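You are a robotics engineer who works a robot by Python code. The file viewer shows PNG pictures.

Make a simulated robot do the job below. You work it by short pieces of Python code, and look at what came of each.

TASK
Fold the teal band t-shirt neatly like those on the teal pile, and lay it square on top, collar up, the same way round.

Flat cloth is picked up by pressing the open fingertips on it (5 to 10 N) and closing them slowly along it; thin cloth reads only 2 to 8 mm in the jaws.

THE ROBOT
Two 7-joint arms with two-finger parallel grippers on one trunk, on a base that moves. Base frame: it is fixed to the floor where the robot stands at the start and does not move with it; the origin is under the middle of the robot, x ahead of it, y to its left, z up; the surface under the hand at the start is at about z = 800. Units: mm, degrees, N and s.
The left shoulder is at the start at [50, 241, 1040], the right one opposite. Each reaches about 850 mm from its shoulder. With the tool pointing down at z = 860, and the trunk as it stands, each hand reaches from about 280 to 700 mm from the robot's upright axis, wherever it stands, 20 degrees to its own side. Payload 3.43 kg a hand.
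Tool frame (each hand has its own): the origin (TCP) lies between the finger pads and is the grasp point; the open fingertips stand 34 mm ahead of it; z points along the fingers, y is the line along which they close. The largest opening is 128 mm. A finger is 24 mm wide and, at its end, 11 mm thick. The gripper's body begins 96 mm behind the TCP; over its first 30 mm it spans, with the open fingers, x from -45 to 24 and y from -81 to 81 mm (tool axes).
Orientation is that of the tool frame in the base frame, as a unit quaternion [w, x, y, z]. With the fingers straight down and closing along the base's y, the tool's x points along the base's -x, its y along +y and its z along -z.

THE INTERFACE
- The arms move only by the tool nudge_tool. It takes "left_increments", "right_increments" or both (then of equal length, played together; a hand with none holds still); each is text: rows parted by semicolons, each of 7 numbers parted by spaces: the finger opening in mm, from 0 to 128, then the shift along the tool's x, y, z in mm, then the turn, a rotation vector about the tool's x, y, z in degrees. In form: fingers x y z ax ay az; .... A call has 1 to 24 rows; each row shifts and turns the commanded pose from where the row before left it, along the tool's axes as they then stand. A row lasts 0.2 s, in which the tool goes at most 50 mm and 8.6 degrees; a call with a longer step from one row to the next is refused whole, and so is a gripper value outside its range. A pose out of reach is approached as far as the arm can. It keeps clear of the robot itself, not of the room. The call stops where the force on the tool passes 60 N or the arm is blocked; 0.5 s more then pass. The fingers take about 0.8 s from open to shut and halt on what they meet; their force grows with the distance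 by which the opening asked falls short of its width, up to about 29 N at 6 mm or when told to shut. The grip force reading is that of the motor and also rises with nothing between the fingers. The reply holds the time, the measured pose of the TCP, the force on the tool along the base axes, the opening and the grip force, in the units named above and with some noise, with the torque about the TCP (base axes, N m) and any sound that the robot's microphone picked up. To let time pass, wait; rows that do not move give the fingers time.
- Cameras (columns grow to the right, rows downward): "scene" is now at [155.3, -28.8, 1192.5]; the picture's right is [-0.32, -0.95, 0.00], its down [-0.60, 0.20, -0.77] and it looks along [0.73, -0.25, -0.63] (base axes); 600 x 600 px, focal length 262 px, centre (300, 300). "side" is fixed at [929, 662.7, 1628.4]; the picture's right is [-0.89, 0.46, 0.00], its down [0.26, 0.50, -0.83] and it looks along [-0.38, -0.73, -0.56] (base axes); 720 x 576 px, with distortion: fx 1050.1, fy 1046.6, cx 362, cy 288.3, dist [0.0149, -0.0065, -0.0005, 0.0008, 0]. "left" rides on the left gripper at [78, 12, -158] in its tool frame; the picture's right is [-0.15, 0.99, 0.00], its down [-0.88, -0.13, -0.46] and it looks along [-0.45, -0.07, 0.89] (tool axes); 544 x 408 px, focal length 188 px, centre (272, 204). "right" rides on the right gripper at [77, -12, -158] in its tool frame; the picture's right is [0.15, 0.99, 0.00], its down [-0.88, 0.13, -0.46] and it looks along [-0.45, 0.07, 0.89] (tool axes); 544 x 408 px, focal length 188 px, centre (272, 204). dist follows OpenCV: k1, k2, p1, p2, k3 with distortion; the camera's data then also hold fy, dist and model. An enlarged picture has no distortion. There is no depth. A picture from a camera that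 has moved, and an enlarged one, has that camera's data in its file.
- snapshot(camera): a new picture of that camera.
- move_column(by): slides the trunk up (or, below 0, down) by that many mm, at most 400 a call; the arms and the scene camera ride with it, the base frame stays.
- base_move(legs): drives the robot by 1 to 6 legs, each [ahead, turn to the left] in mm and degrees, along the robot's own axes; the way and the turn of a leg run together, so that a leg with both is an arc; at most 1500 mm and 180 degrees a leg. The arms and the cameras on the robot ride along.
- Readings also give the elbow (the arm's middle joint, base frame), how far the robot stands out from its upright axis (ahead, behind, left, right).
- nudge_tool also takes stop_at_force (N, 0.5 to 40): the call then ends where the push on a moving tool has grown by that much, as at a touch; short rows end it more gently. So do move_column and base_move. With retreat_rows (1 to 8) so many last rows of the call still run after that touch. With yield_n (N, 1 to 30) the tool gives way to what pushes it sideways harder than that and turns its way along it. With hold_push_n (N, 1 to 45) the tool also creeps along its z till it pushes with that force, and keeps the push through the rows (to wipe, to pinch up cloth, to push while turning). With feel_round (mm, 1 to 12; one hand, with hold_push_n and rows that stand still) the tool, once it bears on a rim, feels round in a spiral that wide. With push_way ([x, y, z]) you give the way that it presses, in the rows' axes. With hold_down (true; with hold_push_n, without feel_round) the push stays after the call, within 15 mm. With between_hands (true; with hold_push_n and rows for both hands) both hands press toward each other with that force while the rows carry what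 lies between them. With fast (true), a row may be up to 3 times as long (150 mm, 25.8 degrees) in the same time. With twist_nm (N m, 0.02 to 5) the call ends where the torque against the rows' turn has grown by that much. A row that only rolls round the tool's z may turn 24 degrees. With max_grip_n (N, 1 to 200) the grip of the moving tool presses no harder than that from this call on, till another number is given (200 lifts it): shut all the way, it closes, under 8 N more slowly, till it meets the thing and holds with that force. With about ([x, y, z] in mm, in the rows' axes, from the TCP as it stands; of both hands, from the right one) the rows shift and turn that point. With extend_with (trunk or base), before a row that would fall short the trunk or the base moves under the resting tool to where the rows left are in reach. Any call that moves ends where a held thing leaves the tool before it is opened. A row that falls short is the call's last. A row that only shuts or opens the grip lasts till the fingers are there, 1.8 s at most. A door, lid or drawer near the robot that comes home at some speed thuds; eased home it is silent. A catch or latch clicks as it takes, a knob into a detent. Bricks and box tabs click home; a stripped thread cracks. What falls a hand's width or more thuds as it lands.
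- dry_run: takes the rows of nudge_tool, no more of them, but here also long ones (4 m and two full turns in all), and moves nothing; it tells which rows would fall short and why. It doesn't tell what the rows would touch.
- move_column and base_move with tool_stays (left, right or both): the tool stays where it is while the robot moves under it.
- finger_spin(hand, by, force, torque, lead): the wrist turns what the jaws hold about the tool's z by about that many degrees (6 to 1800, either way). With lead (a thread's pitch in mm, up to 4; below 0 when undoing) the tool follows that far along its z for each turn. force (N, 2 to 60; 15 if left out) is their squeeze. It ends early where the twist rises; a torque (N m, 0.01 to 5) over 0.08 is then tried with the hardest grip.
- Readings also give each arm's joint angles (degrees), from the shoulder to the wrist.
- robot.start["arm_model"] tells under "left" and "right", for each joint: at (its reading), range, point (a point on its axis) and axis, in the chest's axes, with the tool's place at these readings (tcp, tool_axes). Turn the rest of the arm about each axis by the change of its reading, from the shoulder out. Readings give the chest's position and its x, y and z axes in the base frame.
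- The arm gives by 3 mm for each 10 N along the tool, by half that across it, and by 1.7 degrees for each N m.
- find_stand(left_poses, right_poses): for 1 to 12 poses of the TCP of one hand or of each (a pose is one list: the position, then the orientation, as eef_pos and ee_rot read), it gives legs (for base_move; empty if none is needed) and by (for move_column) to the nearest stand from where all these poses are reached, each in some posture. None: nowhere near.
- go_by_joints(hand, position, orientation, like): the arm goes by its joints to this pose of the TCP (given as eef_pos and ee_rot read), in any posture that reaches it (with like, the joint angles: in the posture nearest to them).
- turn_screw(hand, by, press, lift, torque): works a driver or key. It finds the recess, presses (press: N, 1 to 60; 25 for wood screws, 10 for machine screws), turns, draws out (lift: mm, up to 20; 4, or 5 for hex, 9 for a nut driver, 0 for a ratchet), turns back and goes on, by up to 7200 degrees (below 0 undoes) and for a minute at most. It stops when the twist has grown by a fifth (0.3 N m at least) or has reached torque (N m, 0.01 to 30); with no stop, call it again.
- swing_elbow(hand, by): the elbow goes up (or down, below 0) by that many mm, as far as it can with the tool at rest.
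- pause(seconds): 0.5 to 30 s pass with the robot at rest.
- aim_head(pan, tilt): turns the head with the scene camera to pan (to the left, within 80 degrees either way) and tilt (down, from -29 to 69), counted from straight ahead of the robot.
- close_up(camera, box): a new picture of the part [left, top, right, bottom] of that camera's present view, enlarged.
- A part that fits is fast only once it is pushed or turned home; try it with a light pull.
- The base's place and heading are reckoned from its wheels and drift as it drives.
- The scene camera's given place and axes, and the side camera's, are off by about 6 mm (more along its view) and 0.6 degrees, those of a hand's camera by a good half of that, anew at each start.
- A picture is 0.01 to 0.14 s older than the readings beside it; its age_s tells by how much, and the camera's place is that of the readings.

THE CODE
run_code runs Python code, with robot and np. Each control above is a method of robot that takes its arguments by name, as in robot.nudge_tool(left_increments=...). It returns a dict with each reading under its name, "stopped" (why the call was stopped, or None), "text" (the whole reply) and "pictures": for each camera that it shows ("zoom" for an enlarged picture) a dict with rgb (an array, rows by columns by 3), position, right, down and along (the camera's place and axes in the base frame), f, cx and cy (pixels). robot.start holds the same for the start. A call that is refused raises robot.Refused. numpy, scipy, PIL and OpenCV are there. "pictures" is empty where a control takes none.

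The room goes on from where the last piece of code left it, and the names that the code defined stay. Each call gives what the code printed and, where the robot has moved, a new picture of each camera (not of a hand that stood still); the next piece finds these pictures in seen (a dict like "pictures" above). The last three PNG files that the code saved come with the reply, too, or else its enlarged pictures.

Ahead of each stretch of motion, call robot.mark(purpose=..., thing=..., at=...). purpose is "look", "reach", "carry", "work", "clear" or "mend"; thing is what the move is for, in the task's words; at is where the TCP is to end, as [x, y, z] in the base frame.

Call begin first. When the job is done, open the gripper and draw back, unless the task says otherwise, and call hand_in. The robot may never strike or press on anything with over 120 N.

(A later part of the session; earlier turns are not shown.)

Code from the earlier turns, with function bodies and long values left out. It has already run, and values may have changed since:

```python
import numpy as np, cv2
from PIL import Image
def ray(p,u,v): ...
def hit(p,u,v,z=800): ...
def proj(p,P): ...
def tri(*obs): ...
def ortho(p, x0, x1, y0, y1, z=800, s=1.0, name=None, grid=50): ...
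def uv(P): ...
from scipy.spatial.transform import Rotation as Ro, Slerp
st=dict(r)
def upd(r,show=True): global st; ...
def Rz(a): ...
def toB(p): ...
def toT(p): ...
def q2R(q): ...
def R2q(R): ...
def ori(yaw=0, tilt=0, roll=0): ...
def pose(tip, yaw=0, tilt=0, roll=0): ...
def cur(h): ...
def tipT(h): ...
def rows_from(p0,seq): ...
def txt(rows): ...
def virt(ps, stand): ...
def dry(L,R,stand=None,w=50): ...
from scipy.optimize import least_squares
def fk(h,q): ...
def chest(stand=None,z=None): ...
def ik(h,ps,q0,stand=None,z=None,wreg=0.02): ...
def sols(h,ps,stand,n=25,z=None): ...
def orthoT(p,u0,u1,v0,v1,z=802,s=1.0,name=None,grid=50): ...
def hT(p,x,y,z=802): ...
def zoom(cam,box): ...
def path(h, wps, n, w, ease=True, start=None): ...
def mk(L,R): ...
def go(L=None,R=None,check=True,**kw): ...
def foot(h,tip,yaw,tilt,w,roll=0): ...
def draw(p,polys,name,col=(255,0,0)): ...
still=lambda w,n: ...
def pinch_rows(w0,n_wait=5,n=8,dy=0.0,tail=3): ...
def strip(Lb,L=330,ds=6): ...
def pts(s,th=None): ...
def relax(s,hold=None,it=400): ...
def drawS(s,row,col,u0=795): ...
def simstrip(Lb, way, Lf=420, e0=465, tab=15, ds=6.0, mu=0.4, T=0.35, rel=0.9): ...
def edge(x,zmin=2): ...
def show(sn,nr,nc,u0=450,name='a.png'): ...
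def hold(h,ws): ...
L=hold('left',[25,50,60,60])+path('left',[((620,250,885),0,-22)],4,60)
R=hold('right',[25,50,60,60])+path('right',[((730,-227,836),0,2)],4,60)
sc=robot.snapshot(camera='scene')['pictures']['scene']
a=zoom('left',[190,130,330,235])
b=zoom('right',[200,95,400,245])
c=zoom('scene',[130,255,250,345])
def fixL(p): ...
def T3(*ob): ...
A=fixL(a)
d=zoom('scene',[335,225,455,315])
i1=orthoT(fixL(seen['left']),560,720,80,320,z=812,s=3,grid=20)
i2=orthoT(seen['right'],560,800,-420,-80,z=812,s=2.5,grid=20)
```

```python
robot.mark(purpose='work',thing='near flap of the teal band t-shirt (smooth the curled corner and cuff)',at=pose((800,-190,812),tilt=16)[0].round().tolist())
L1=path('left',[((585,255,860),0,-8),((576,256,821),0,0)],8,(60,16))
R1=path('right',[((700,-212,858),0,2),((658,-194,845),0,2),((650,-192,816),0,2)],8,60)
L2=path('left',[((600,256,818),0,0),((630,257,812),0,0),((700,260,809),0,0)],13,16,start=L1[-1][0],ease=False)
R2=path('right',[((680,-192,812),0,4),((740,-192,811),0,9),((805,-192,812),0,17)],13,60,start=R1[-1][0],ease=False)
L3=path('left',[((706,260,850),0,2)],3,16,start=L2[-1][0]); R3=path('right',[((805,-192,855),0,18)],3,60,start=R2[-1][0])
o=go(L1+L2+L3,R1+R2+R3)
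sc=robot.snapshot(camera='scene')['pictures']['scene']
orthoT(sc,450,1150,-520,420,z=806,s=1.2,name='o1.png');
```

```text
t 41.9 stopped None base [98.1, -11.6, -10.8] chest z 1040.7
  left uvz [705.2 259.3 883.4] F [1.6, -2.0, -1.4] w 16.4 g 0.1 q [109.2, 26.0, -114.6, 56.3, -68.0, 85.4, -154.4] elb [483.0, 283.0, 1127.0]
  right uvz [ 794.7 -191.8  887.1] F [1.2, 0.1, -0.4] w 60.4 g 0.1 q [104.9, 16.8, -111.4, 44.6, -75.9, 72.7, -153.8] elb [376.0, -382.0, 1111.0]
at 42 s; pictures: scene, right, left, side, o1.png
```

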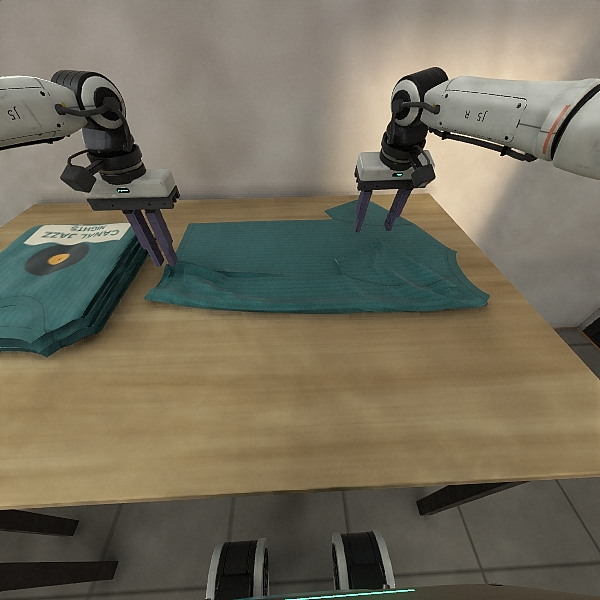

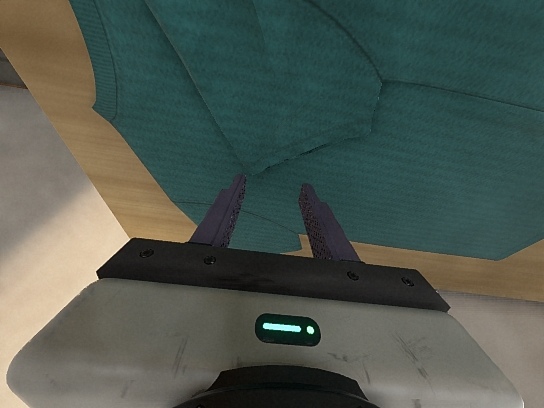

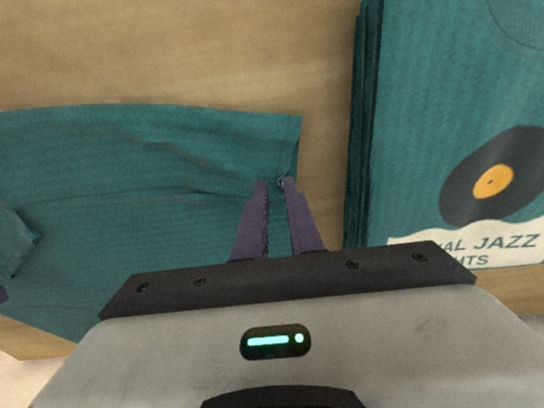

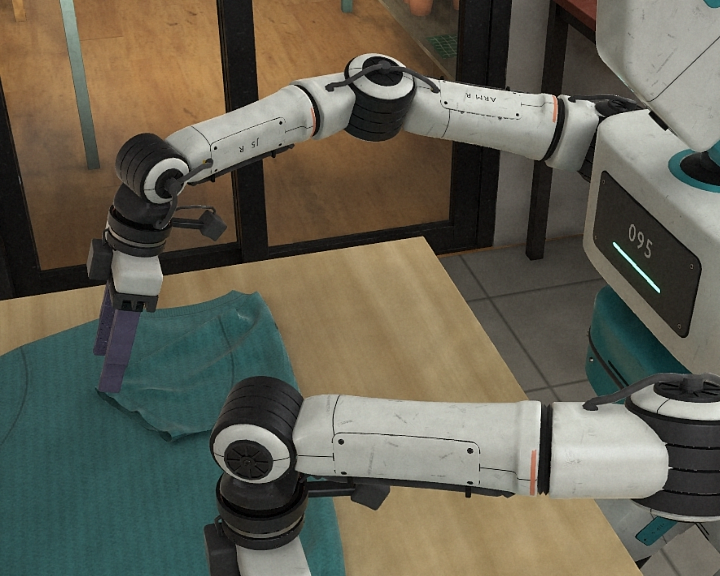

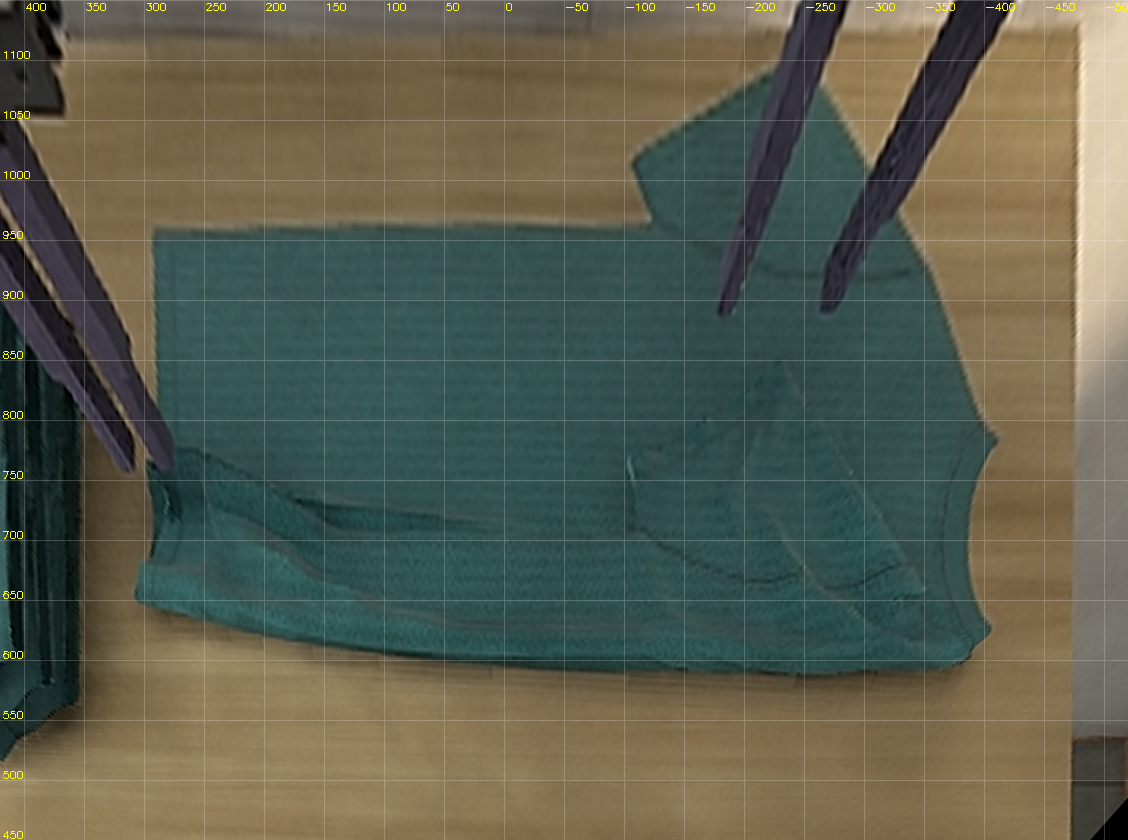

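```python
A=fixL(zoom('left',[130,85,350,250])); c=zoom('scene',[135,235,255,325])
Image.fromarray(A['rgb']).save('a.png');Image.fromarray(c['rgb']).save('c.png')
i1=orthoT(fixL(seen['left']),560,800,-50,340,z=808,s=2.5,grid=20,name='b.png')
```

```text
at 42 s; pictures: a.png, c.png, b.png
```

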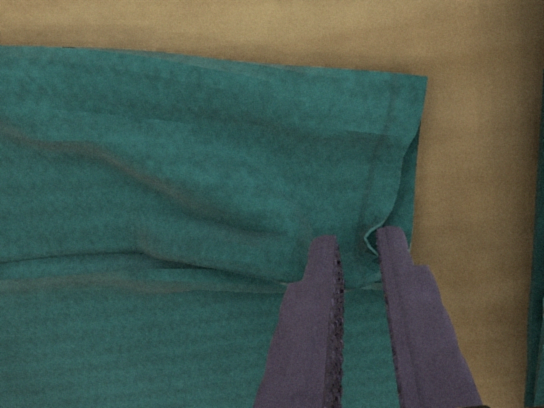

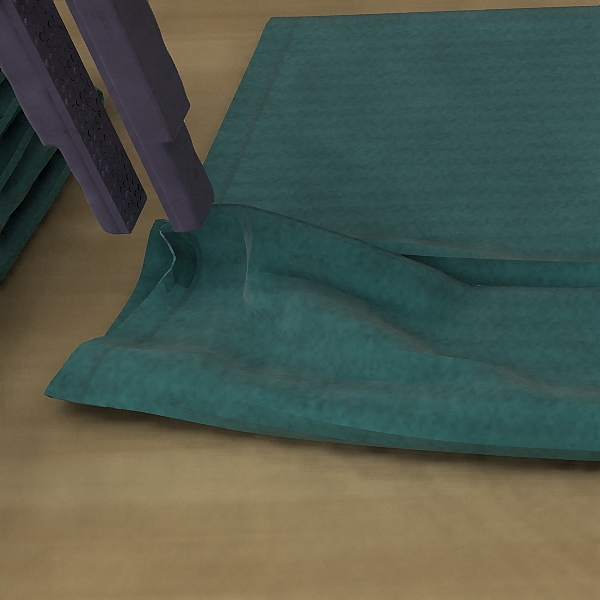

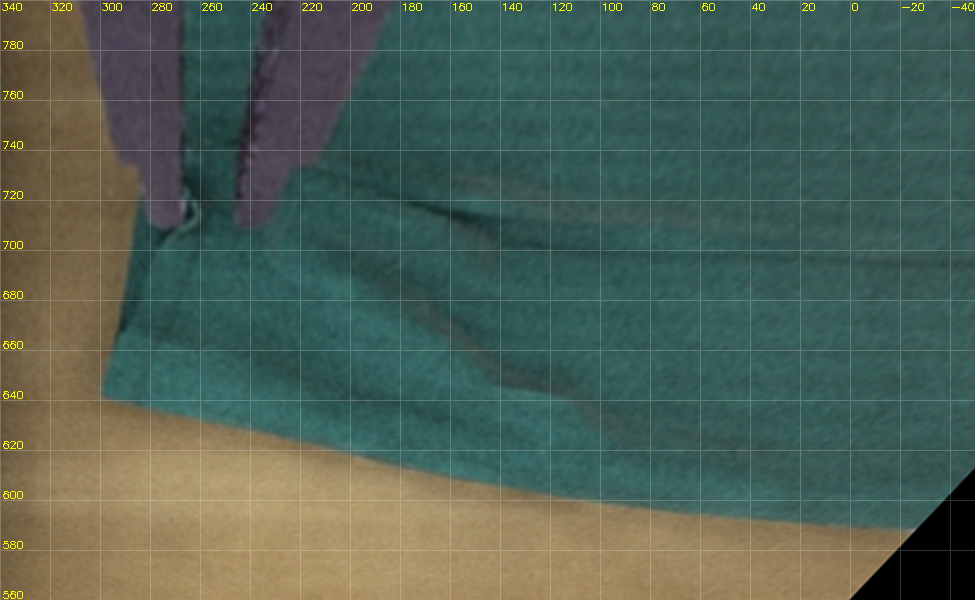

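```python
P4=dict(seen)
rc=seen['right']; sc=seen['scene']
for n,ob in dict(farpit=((rc,300,233),(sc,333,219)),farlow=((rc,301,250),(sc,325,211)),farneck=((rc,93,108),(sc,457,250)),farhem=((rc,498,260),(sc,189,224)),farsh=((rc,176,203),(sc,411,223))).items():
    print(n,[hT(*o)[:2].tolist() for o in ob],T3(*ob))
print('flap pit',hT(rc,381,81,806),'tip',hT(rc,247,176,806))
lc=fixL(seen['left'])
print('left cam: farpit',hT(lc,76,343),'far tip',hT(lc,19,360))
# pile from the left camera
for n,(x,y) in dict(farR=(371,250),bannerR=(386,238),label=(492,181)).items(): print(n,hT(lc,x,y,856))
orthoT(rc,640,1130,-450,330,z=802,s=1.3,name='a.png');
```

```text
farpit [[946.2, -121.2], [969.2, -127.2]] (array([ 936. , -123.1,  815.1]), array([4.4, 4.4]))
farlow [[1002.1, -105.0], [1020.9, -109.3]] (array([ 994.8, -106.6,  811. ]), array([3.7, 3.7]))
farneck [[771.8, -398.8], [793.9, -419.8]] (array([ 764.5, -391.2,  819.4]), array([6.3, 6.3]))
farhem [[951.1, 286.8], [960.0, 293.2]] (array([954.3, 291. , 802.5]), array([2.4, 2.4]))
farsh [[909.3, -337.9], [934.5, -350.6]] (array([ 866.4, -314.3,  840.2]), array([0.7, 0.7]))
flap pit [ 700.1 -107.1  806. ] tip [ 830.8 -224.7  806. ]
left cam: farpit [1049.2 -270.9  802. ] far tip [1101.  -467.3  802. ]
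farR [807.2 368.4 856. ]
bannerR [790.1 385.  856. ]
label [729.5 485.5 856. ]
at 42 s; pictures: a.png
```

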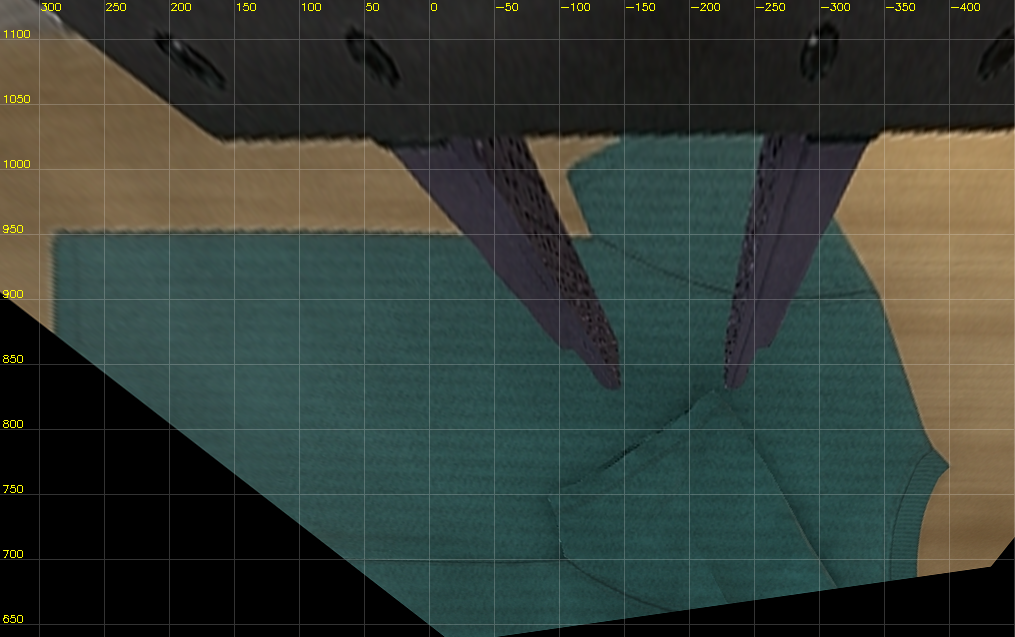

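```python
robot.mark(purpose='reach',thing='folded near edge of the teal band t-shirt',at=pose((582,-280,808))[0].round().tolist())
L1=path('left',[((665,215,855),-9,0),((647,202,835),-13,0),((646,202,814),-13,0)],10,(16,116))
R1=path('right',[((690,-255,862),0,6),((618,-280,845),0,0),((615,-280,815),0,0)],10,(60,119))
L2=path('left',[((630,204,811),-13,0),((614,206,809),-12,0)],5,116,start=L1[-1][0],ease=False)
R2=path('right',[((599,-280,811),0,0),((583,-280,809),0,0)],5,119,start=R1[-1][0],ease=False)
o=go(L1+L2,R1+R2)
sc=robot.snapshot(camera='scene')['pictures']['scene']
orthoT(sc,450,1150,-520,420,z=806,s=1.2,name='o1.png');
```

```text
t 45.3 stopped None base [98.1, -11.6, -10.8] chest z 1040.2
  left uvz [614.  206.3 843.2] F [1.7, -1.0, -2.2] w 115.6 g 0.1 q [113.1, 33.3, -117.6, 87.0, -69.7, 77.2, -145.6] elb [468.0, 323.0, 1137.0]
  right uvz [ 583.4 -279.6  842.3] F [0.3, 0.7, 0.0] w 119.0 g 0.0 q [115.1, 50.8, -117.7, 96.1, -75.2, 80.4, -139.3] elb [248.0, -517.0, 1121.0]
at 45 s; pictures: scene, right, left, side, o1.png
```

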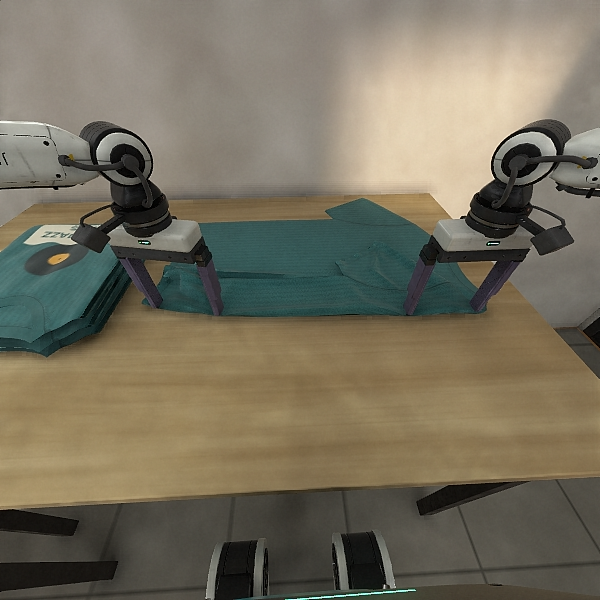

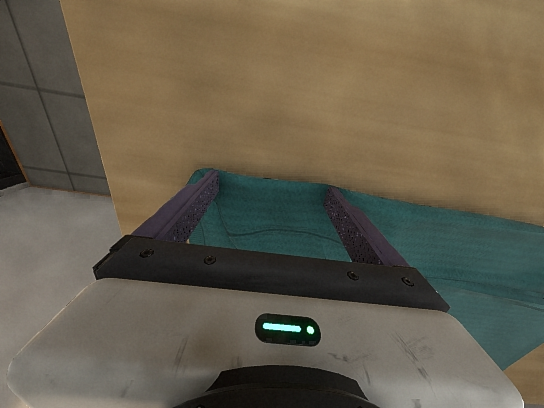

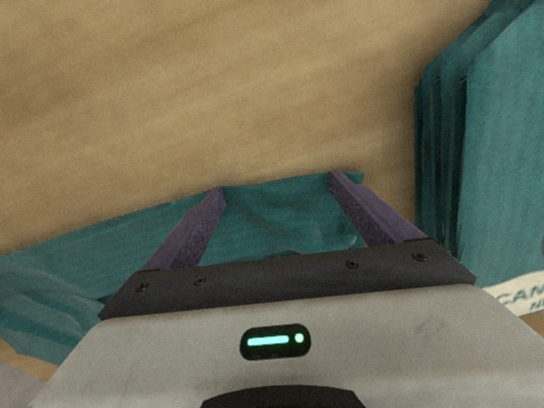

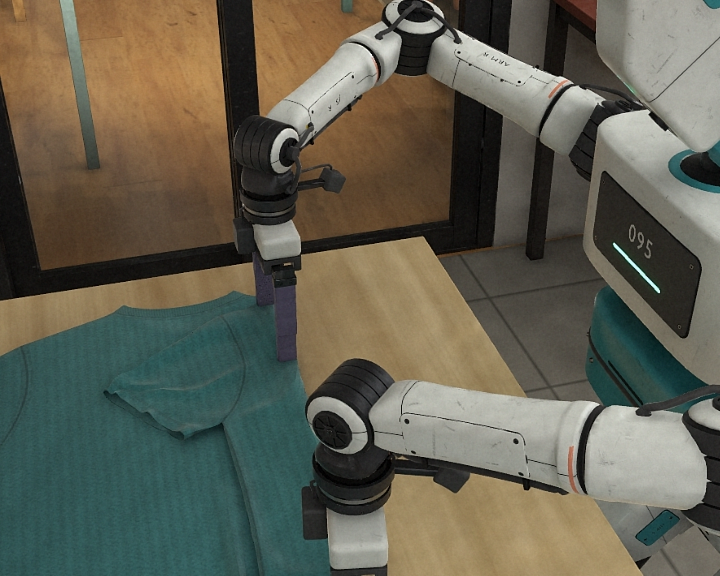

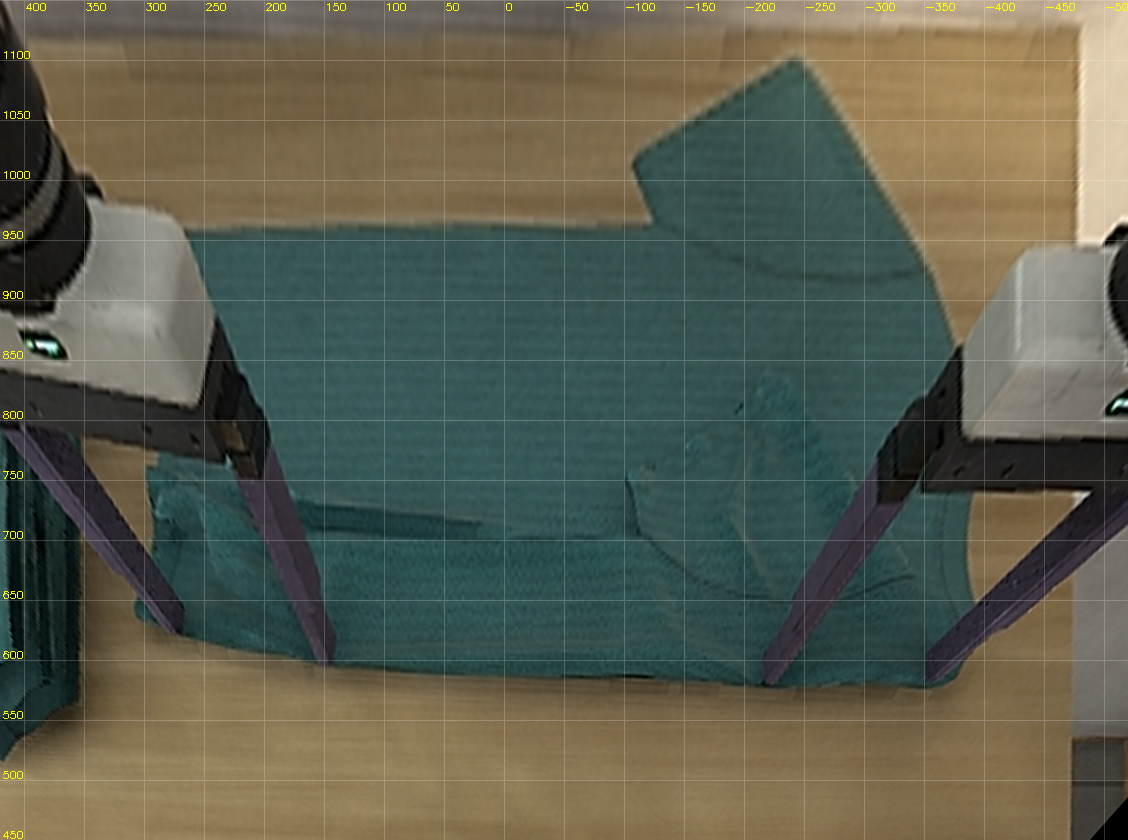

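```python
robot.mark(purpose='work',thing='teal band t-shirt (slide it nearer)',at=pose((368,-280,805),tilt=-5)[0].round().tolist())
zl_=tipT('left')[2]; zr_=tipT('right')[2]
L=path('left',[((614,206,zl_-2.5),-12,0)],2,116); R=path('right',[((583,-280,zr_-2.5),0,0)],2,119)
L+=[L[-1]]*5; R+=[R[-1]]*5
L+=path('left',[((560,208,zl_-2.5),-3,0),((500,208,zl_-2.5),0,0),((372,208,zl_-2.5),0,-4)],15,116,start=L[-1][0])
R+=path('right',[((555,-280,zr_-2.5),0,0),((497,-280,zr_-2.5),0,0),((368,-280,zr_-2.5),0,-5)],15,119,start=R[-1][0])
o=go(L,R,hold_push_n=6)
print(tipT('left'),tipT('right'))
sc=robot.snapshot(camera='scene')['pictures']['scene']
orthoT(sc,280,980,-520,420,z=806,s=1.2,name='o1.png');
```

```text
t 50.2 stopped None base [98.1, -11.6, -10.8] chest z 1040.3
  left uvz [375.6 206.8 838.8] F [1.3, -1.0, 3.8] w 115.6 g 0.0 q [122.9, 53.7, -116.8, 139.1, -73.1, 77.0, -101.9] elb [406.0, 420.0, 1140.0]
  right uvz [ 371.6 -279.2  839.3] F [4.4, 0.3, 7.5] w 118.8 g 0.1 q [121.3, 77.9, -114.8, 139.3, -77.3, 91.4, -119.9] elb [118.0, -564.0, 1076.0]
[373.34267369 206.70766304 804.87427038] [ 368.74330601 -279.18252521  805.42152683]
at 50 s; pictures: scene, right, left, side, o1.png
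```

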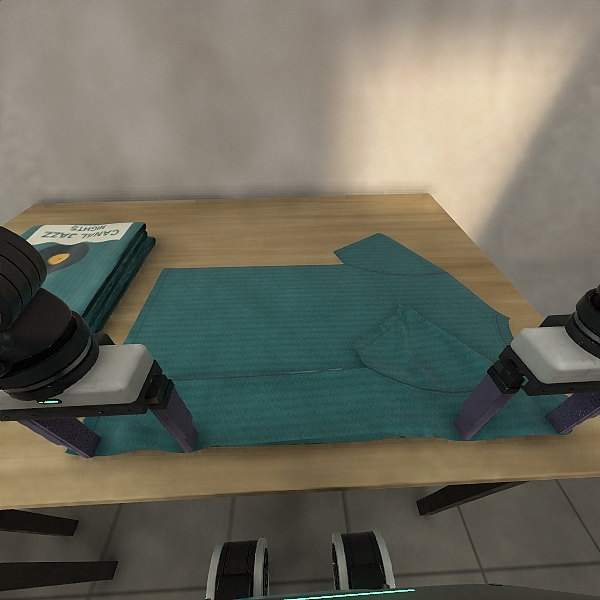

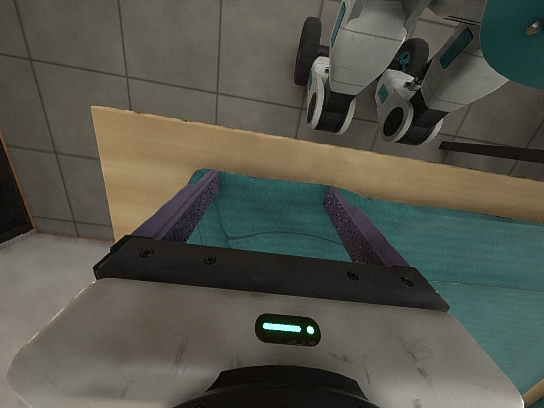

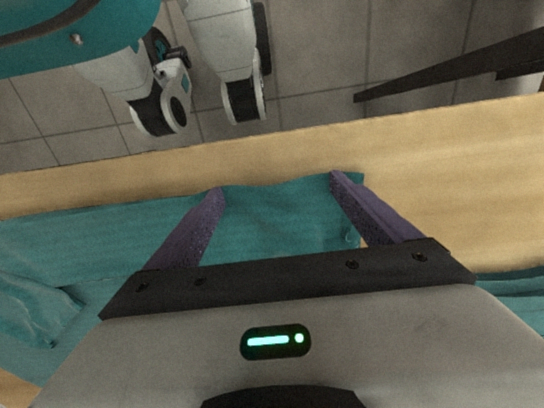

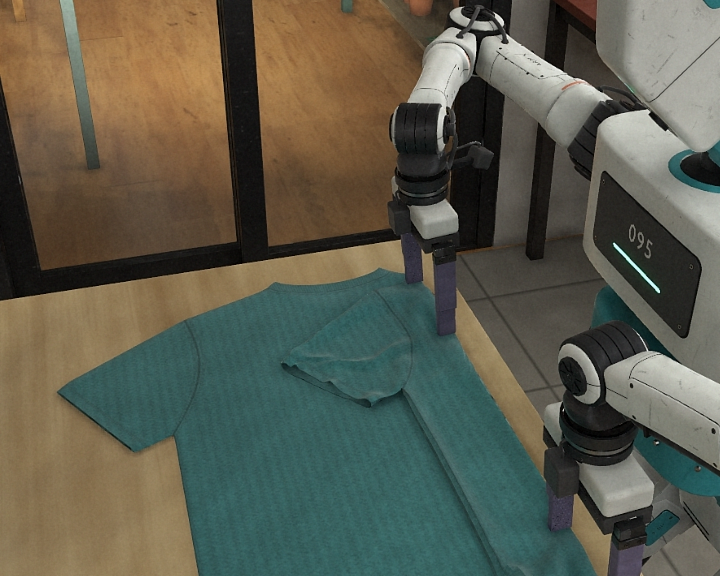

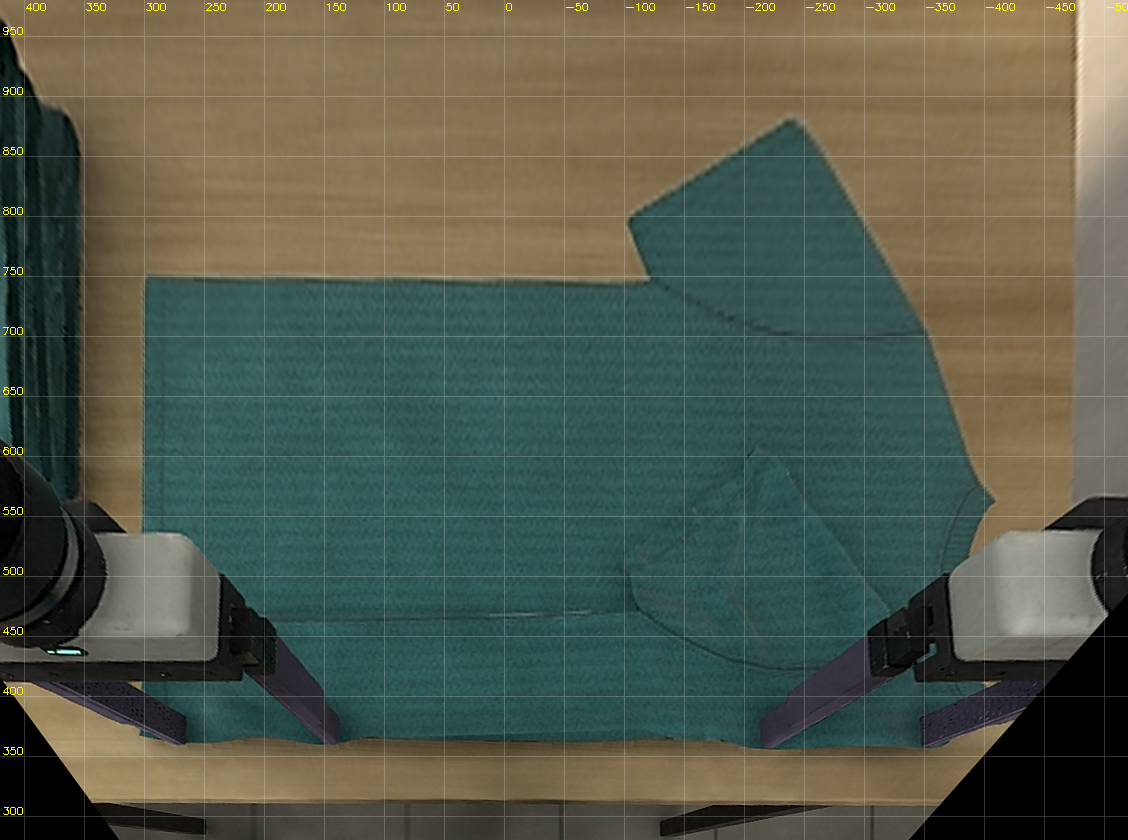

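```python
cor=[((108,383),(465,293.5,802)),((494,464),(329.7,-235.3,802)),((370,402),(414.6,-100.4,802)),((375,373),(460,-119.4,802)),((333,219),(947,-121.2,802)),((325,211),(1002,-105,802)),((457,250),(771.8,-398.8,802)),((189,224),(951,289,802))]
def fixS(p,x=None):
    x=XS if x is None else x
    M=np.array([p['right'],p['down'],p['along']]); M2=Ro.from_rotvec(np.radians(x[:3])).as_matrix()@M
    q=dict(p); q['right'],q['down'],q['along']=M2; q['position']=p['position']+M.T@x[3:6]; return q
def res(x):
    q=fixS(P4['scene'],x)
    return np.r_[np.concatenate([proj(q,toB(P))-np.array(px) for px,P in cor])/0.7,x[:3]/0.8,x[3:]/7]
XS=least_squares(res,np.zeros(6)).x; print(XS.round(2),res(XS).round(1))
sc=fixS(seen['scene'])
zz=fixS(zoom('scene',[300,215,450,365]));Image.fromarray(zz['rgb']).save('a.png')
for n,(x,y) in dict(hemf=(163,269),pitf=(344,264),lowf=(333,252),tipf=(379,233),neckf=(510,318),nearL=(70,452),nearM=(300,443),nearR=(545,434),slvtip=(402,305)).items(): print(n,hT(sc,x,y))
for h,ps in (('left',pose((728,268,802),-90,0)),('left',pose((728,268,802),90,0)),('right',pose((845,-215,805),0,28))):
    print(h,*[np.round(v,1) for v in ik(h,ps,np.array(st[h+'_joint angles']))[:2]])
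```

```text
[ 0.32  0.44 -0.51  2.01  1.92  9.14] [ 0.3  0.6  0.6 -0.3 -0.7 -0.1 -0.4 -0.3  0.1  0.3  0.3 -0.8 -0.4  1.2
  0.2 -0.5  0.4  0.5 -0.6  0.3  0.3  1.3]
hemf [745.8 298.1 802. ]
pitf [ 737.6 -117.5  802. ]
lowf [786.5 -98.8 802. ]
tipf [ 864.6 -232.6  802. ]
neckf [ 556.5 -396.6  802. ]
nearL [370.5 298.6 802. ]
nearM [365.5   2.6 802. ]
nearR [ 359.3 -320.5  802. ]
slvtip [ 601.2 -208.6  802. ]
left [ 124.2   27.8 -146.   101.  -109.6   41.6 -171. ] 126.5
left [ 102.7   20.4 -117.5   43.   -65.    83.7  -72.1] 0.0
right [  98.7   22.1 -110.3   50.7  -87.2   57.6 -148.5] 0.0
at 50 s; pictures: a.png
```

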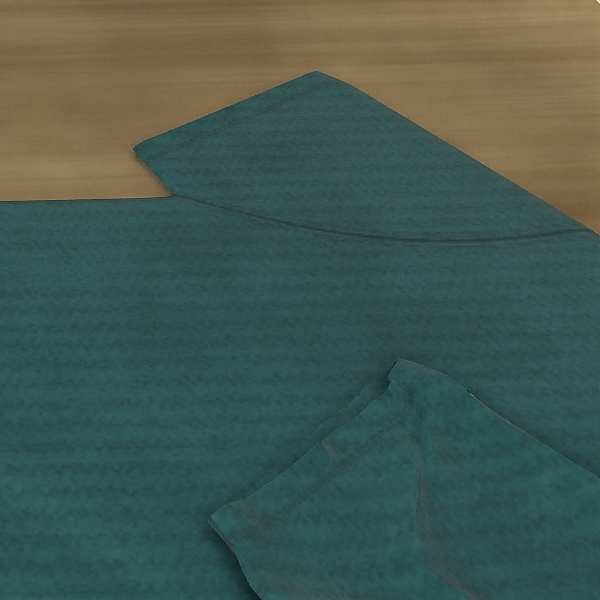

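```python
robot.mark(purpose='reach',thing='far hem corner and sleeve of the teal band t-shirt',at=pose((846,-220,808),tilt=28)[0].round().tolist())
L=path('left',[((385,208,845),3,-3),((560,245,875),48,0),((715,281,845),90,0)],17,(116,26))
R=path('right',[((380,-278,848),0,-4),((610,-250,885),0,12),((828,-220,846),0,28)],17,(119,38))
o=go(L,R)
```

```text
t 54.1 stopped None base [98.1, -11.6, -10.8] chest z 1039.7
  left uvz [713.5 282.3 873.7] F [-1.5, 0.2, -1.6] w 25.6 g 0.2 q [108.3, 23.2, -120.1, 46.9, -61.9, 86.6, -72.1] elb [488.0, 269.0, 1122.0]
  right uvz [ 811.6 -222.   871.3] F [-0.9, -1.4, 2.0] w 38.0 g 0.0 q [102.0, 26.0, -106.7, 56.5, -89.3, 63.1, -147.0] elb [355.0, -426.0, 1094.0]
at 54 s; pictures: scene, right, left, side
```

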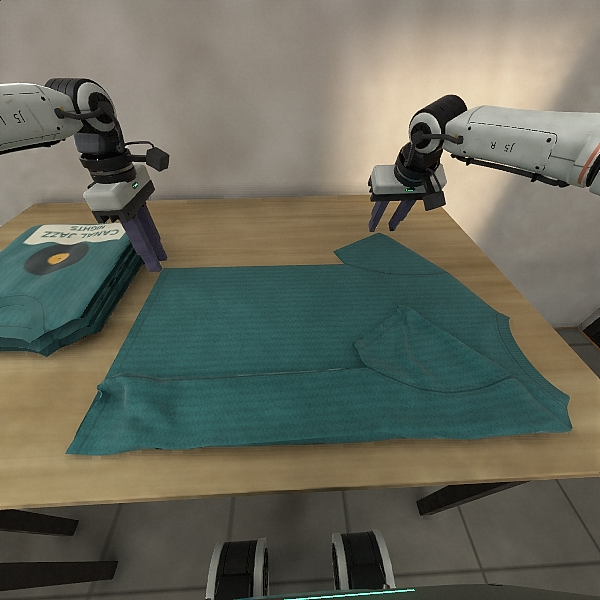

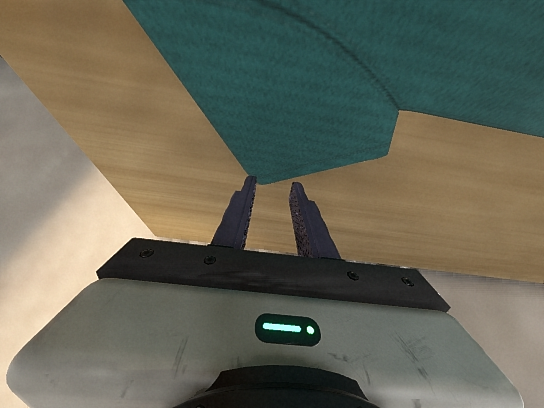

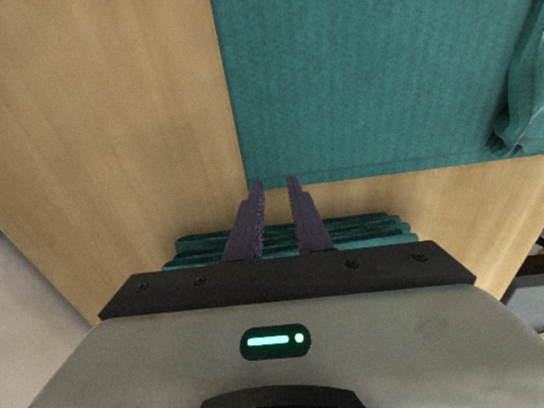

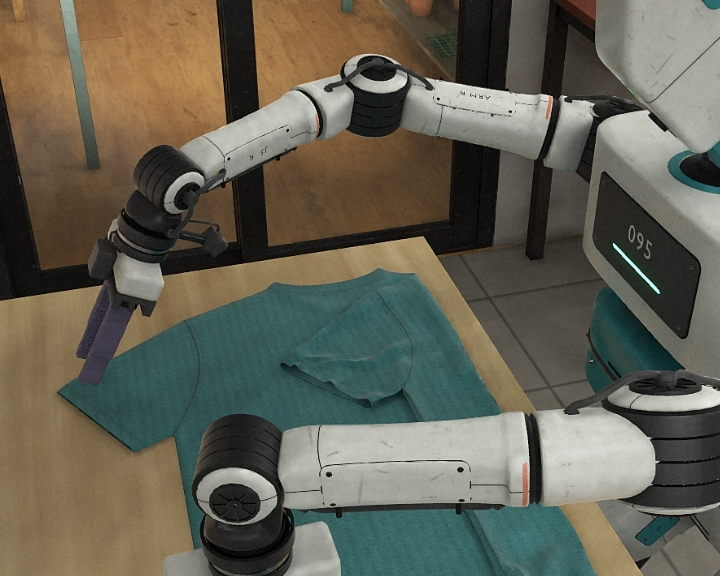

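```python
lc=fixL(seen['left']); rc=seen['right']
print('hem far',hT(lc,248,193),'edge',hT(lc,211,2),'hem line',hT(lc,480,161))
print('tip',hT(rc,257,185),'low',hT(rc,387,155),'pit',hT(rc,399,110),'edge',hT(rc,543,137))
print(tipT('left'),tipT('right'))
zl=fixL(zoom('left',[220,130,340,220])); zr=zoom('right',[215,125,335,215])
draw(zl,foot('left',(727,283,802),90,0,26)+foot('left',tipT('left'),90,0,26),'a.png')
draw(zr,foot('right',(846,-220,807),0,28,38)+foot('right',tipT('right'),0,28,38),'b.png')
```

```text
hem far [752.6 296.9 802. ] edge [746.4 112.7 802. ] hem line [459.2 298.  802. ]
tip [ 870.4 -240.1  802. ] low [ 790.8 -100.3  802. ] pit [ 743.2 -120.   802. ] edge [745.5  26.4 802. ]
[712.9952981  282.11217706 839.70353315] [ 827.18082327 -222.0900081   841.09333379]
at 54 s; pictures: a.png, b.png
```

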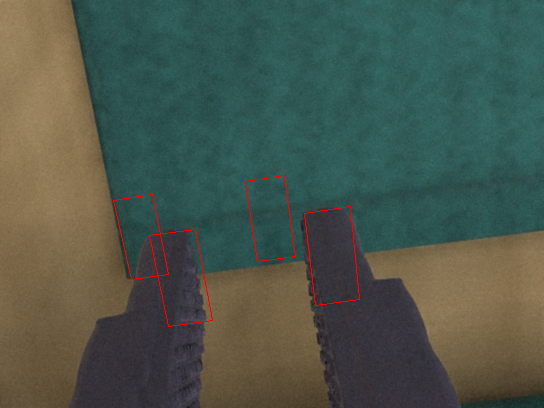

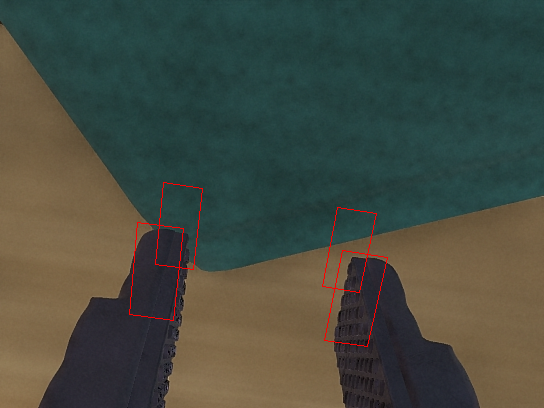

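```python
go(path('left',[((730,282,820),90,0),((731.5,282,805),90,0)],5,26),path('right',[((845,-224,822),0,28),((849,-224,810.5),0,28)],5,38))
print(tipT('left'),tipT('right'))
robot.mark(purpose='work',thing='far side of the teal band t-shirt (pinch and fold in)',at=pose((494,-224,835),tilt=20)[0].round().tolist())
o=upd(robot.nudge_tool(left_increments=pinch_rows(26,7,6,9),right_increments=pinch_rows(38,7,6,0),hold_push_n=8))
print(tipT('left'),tipT('right'))
zl=zoom('left',[220,130,340,220]); zr=zoom('right',[215,135,335,225]); zs=zoom('side',[30,330,155,430])
```

```text
t 55.6 stopped None base [98.1, -11.6, -10.8] chest z 1039.7
  left uvz [732.1 282.6 839.6] F [-0.4, -0.4, -1.1] w 25.6 g 0.0 q [103.2, 20.0, -119.9, 40.2, -63.0, 83.8, -74.8] elb [496.0, 251.0, 1098.0]
  right uvz [ 833.2 -224.1  840.9] F [0.4, -1.3, 2.6] w 38.0 g 0.0 q [97.3, 22.5, -106.1, 48.4, -89.2, 59.2, -151.5] elb [368.9, -410.0, 1072.0]
[732.18612658 282.72968136 805.60061153] [ 849.30210551 -224.05103584  810.95352533]
t 58.9 stopped None base [98.1, -11.6, -10.8] chest z 1039.7
  left uvz [723.7 281.7 836.2] F [1.2, 0.5, 7.9] w 0.0 g 6.7 q [104.4, 22.8, -120.1, 46.5, -63.9, 81.5, -71.7] elb [493.0, 266.0, 1103.0]
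  right uvz [ 838.3 -223.2  836. ] F [-0.4, 0.8, 9.1] w 3.2 g 29.1 q [96.1, 21.1, -105.6, 45.3, -88.8, 58.6, -152.7] elb [373.0, -404.0, 1066.0]
[724.27881216 281.8345963  802.20578408] [ 854.5238564  -223.02825323  806.10874614]
at 59 s; pictures: scene, right, left, side, 088_zoom.png, 089_zoom.png, 090_zoom.png
```

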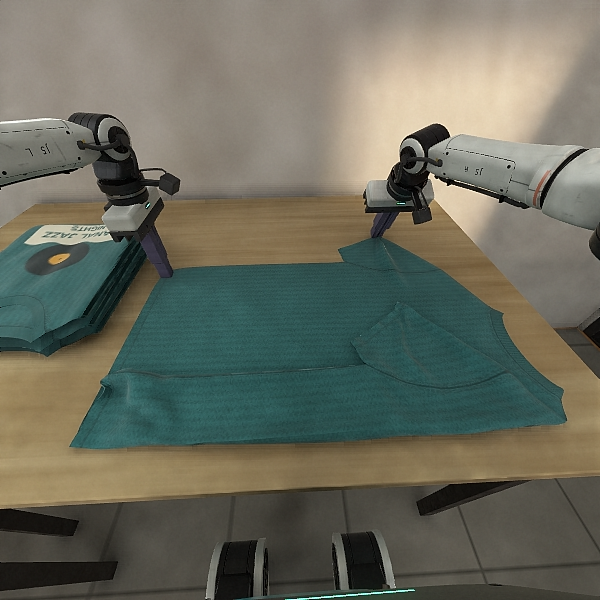

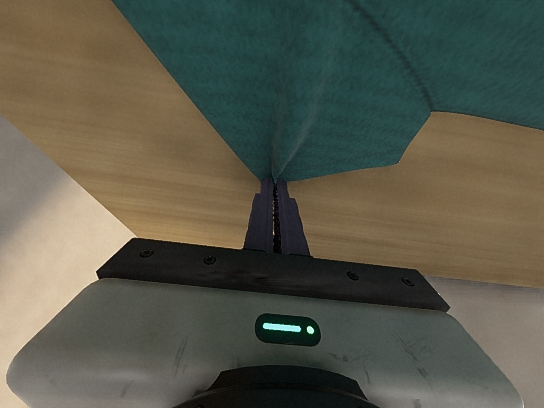

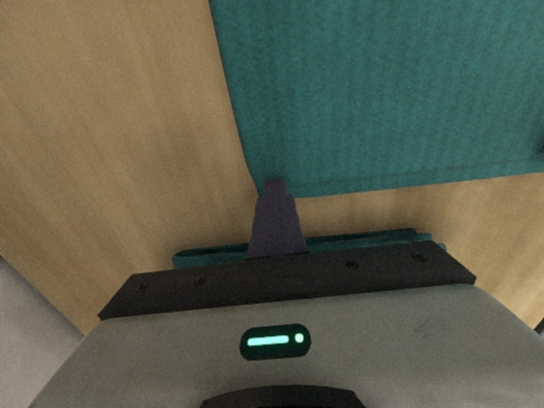

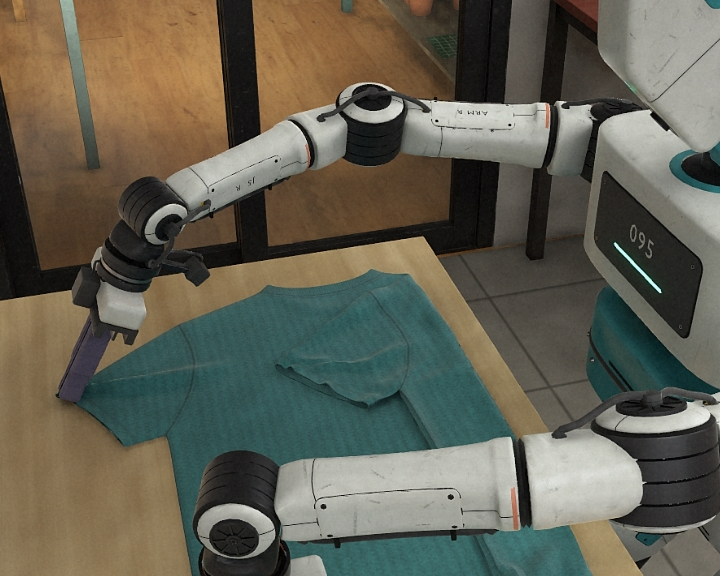

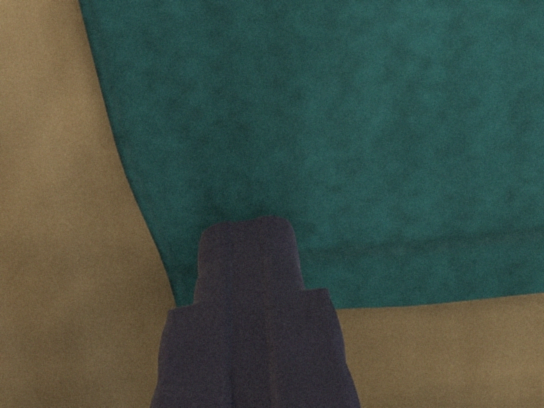

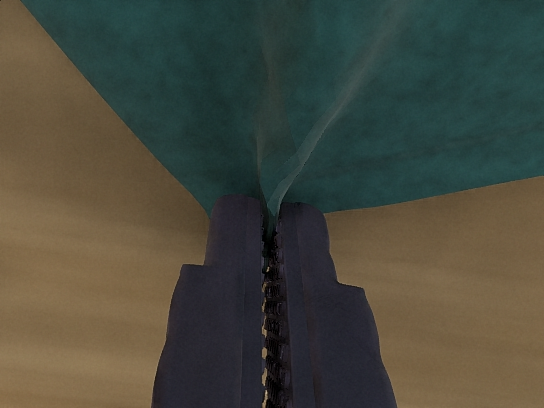

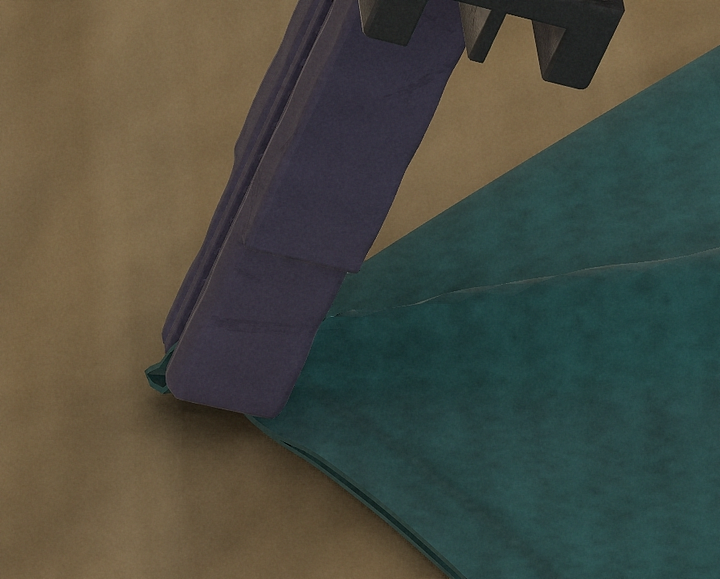

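```python
lc=fixL(seen['left']); sc=fixS(seen['scene'])
print('edge',[hT(lc,x,y)[:2].tolist() for x,y in ((209,2),(225,80),(238,140),(247,165),(259,196))],'hem',[hT(lc,x,y)[:2].tolist() for x,y in ((300,197),(400,188),(540,172))])
for n,(x,y) in dict(hemf=(160,277),midf=(250,265),pitf=(343,261),neckf=(503,313),neckn=(564,390),nearL=(70,446),nearM=(300,442),nearR=(560,423),slvtip=(400,302)).items(): print(n,hT(sc,x,y))
z=zoom('scene',[130,235,200,305])
```

```text
edge [[752.5, 127.6], [753.6, 176.3], [754.1, 225.8], [750.6, 251.3], [744.8, 287.7]] hem [[699.4, 295.1], [591.4, 299.1], [453.2, 300.4]]
hemf [717. 296. 802.]
midf [747.6  99.8 802. ]
pitf [ 748.8 -117.3  802. ]
neckf [ 568.5 -391.2  802. ]
neckn [ 415.5 -390.6  802. ]
nearL [376.8 302.5 802. ]
nearM [365.8   2.5 802. ]
nearR [ 370.7 -350.2  802. ]
slvtip [ 608.8 -207.5  802. ]
at 59 s; pictures: 092_zoom.png
```

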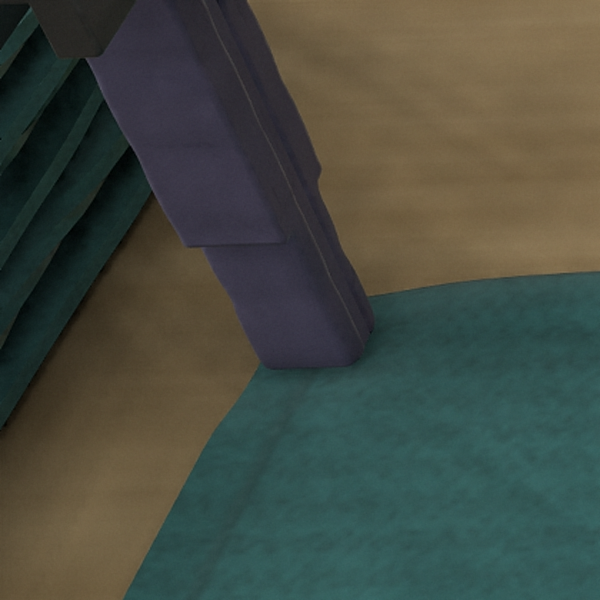

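```python
robot.mark(purpose='mend',thing='far hem corner of the teal band t-shirt (pinch again)',at=pose((728,282,802),90)[0].round().tolist())
L=path('left',[((724.5,282,818),90,0)],2,0)
L+=path('left',[((729,282,818),90,0)],3,44,start=L[-1][0])
o=go(L,None)
lc=fixL(robot.snapshot(camera='left')['pictures']['left'])
zl=fixL(zoom('left',[200,120,360,240]))
draw(zl,foot('left',(729,282,802),90,0,44),'a.png'); print(tipT('left'))
```

```text
t 60.9 stopped None base [98.1, -11.6, -10.8] chest z 1039.7
  left uvz [728.3 282.9 846.7] F [-1.1, 0.1, -0.3] w 44.2 g 0.1 q [103.4, 19.8, -119.2, 39.2, -62.8, 85.7, -75.4] elb [496.0, 249.0, 1099.0]
  right uvz [ 838.7 -223.   836. ] F [-0.9, 0.7, 9.8] w 3.2 g 28.9 q [96.2, 21.1, -105.7, 45.3, -88.8, 58.7, -152.7] elb [373.0, -404.0, 1066.0]
[727.93896915 282.91194245 812.70231018]
at 61 s; pictures: scene, left, side, a.png
```

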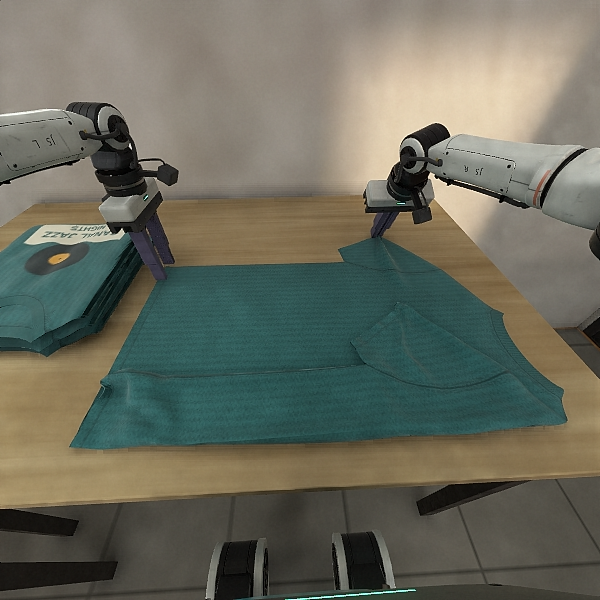

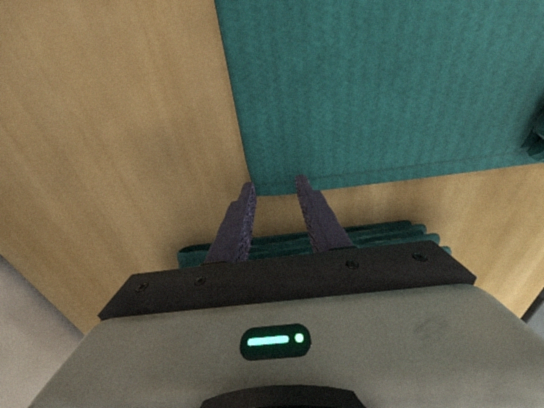

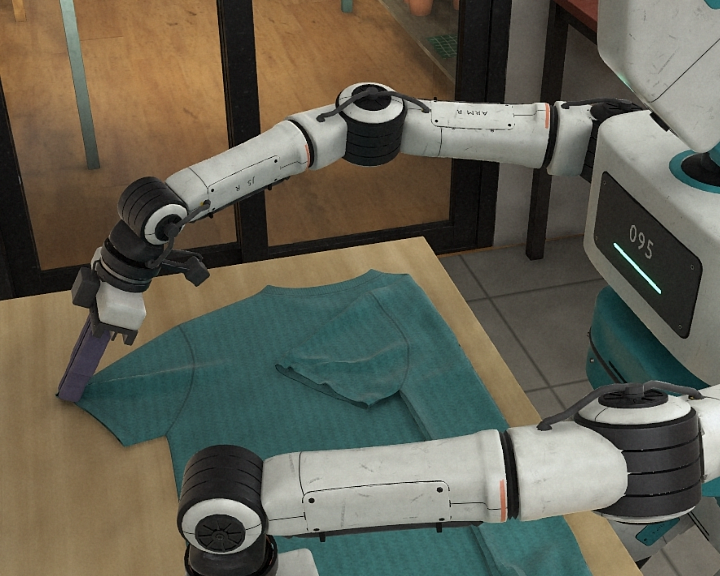

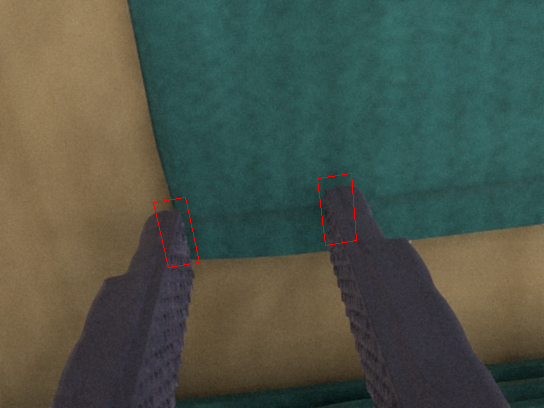

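```python
go(path('left',[((724.5,282.5,805),90,0)],2,44),None)
o=upd(robot.nudge_tool(left_increments=pinch_rows(44,6,9,16),hold_push_n=8))
print(tipT('left'))
zl=zoom('left',[200,120,360,240]); z=zoom('scene',[130,235,200,305])
```

```text
t 61.8 stopped None base [98.1, -11.6, -10.8] chest z 1039.7
  left uvz [724.2 282.6 838.8] F [-0.5, 0.0, -1.2] w 44.2 g 0.0 q [103.8, 21.8, -119.5, 43.8, -63.5, 83.4, -73.2] elb [494.0, 260.0, 1100.0]
  right uvz [ 838.6 -223.1  836. ] F [-1.0, 0.8, 9.6] w 3.2 g 28.6 q [96.2, 21.1, -105.7, 45.3, -88.8, 58.6, -152.7] elb [373.0, -404.0, 1066.0]
t 65.6 stopped None base [98.1, -11.6, -10.8] chest z 1039.7
  left uvz [709.5 281.6 836.2] F [1.6, -1.3, 8.8] w 5.4 g 7.1 q [105.7, 25.9, -119.7, 52.7, -64.7, 80.9, -69.3] elb [489.0, 282.0, 1108.0]
  right uvz [ 838.5 -223.2  836. ] F [0.6, 0.9, 8.0] w 3.2 g 29.1 q [96.1, 21.1, -105.7, 45.3, -88.8, 58.6, -152.7] elb [373.0, -404.0, 1066.0]
[709.82656966 281.41198883 802.20176837]
at 66 s; pictures: scene, left, side, 101_zoom.png, 102_zoom.png
```

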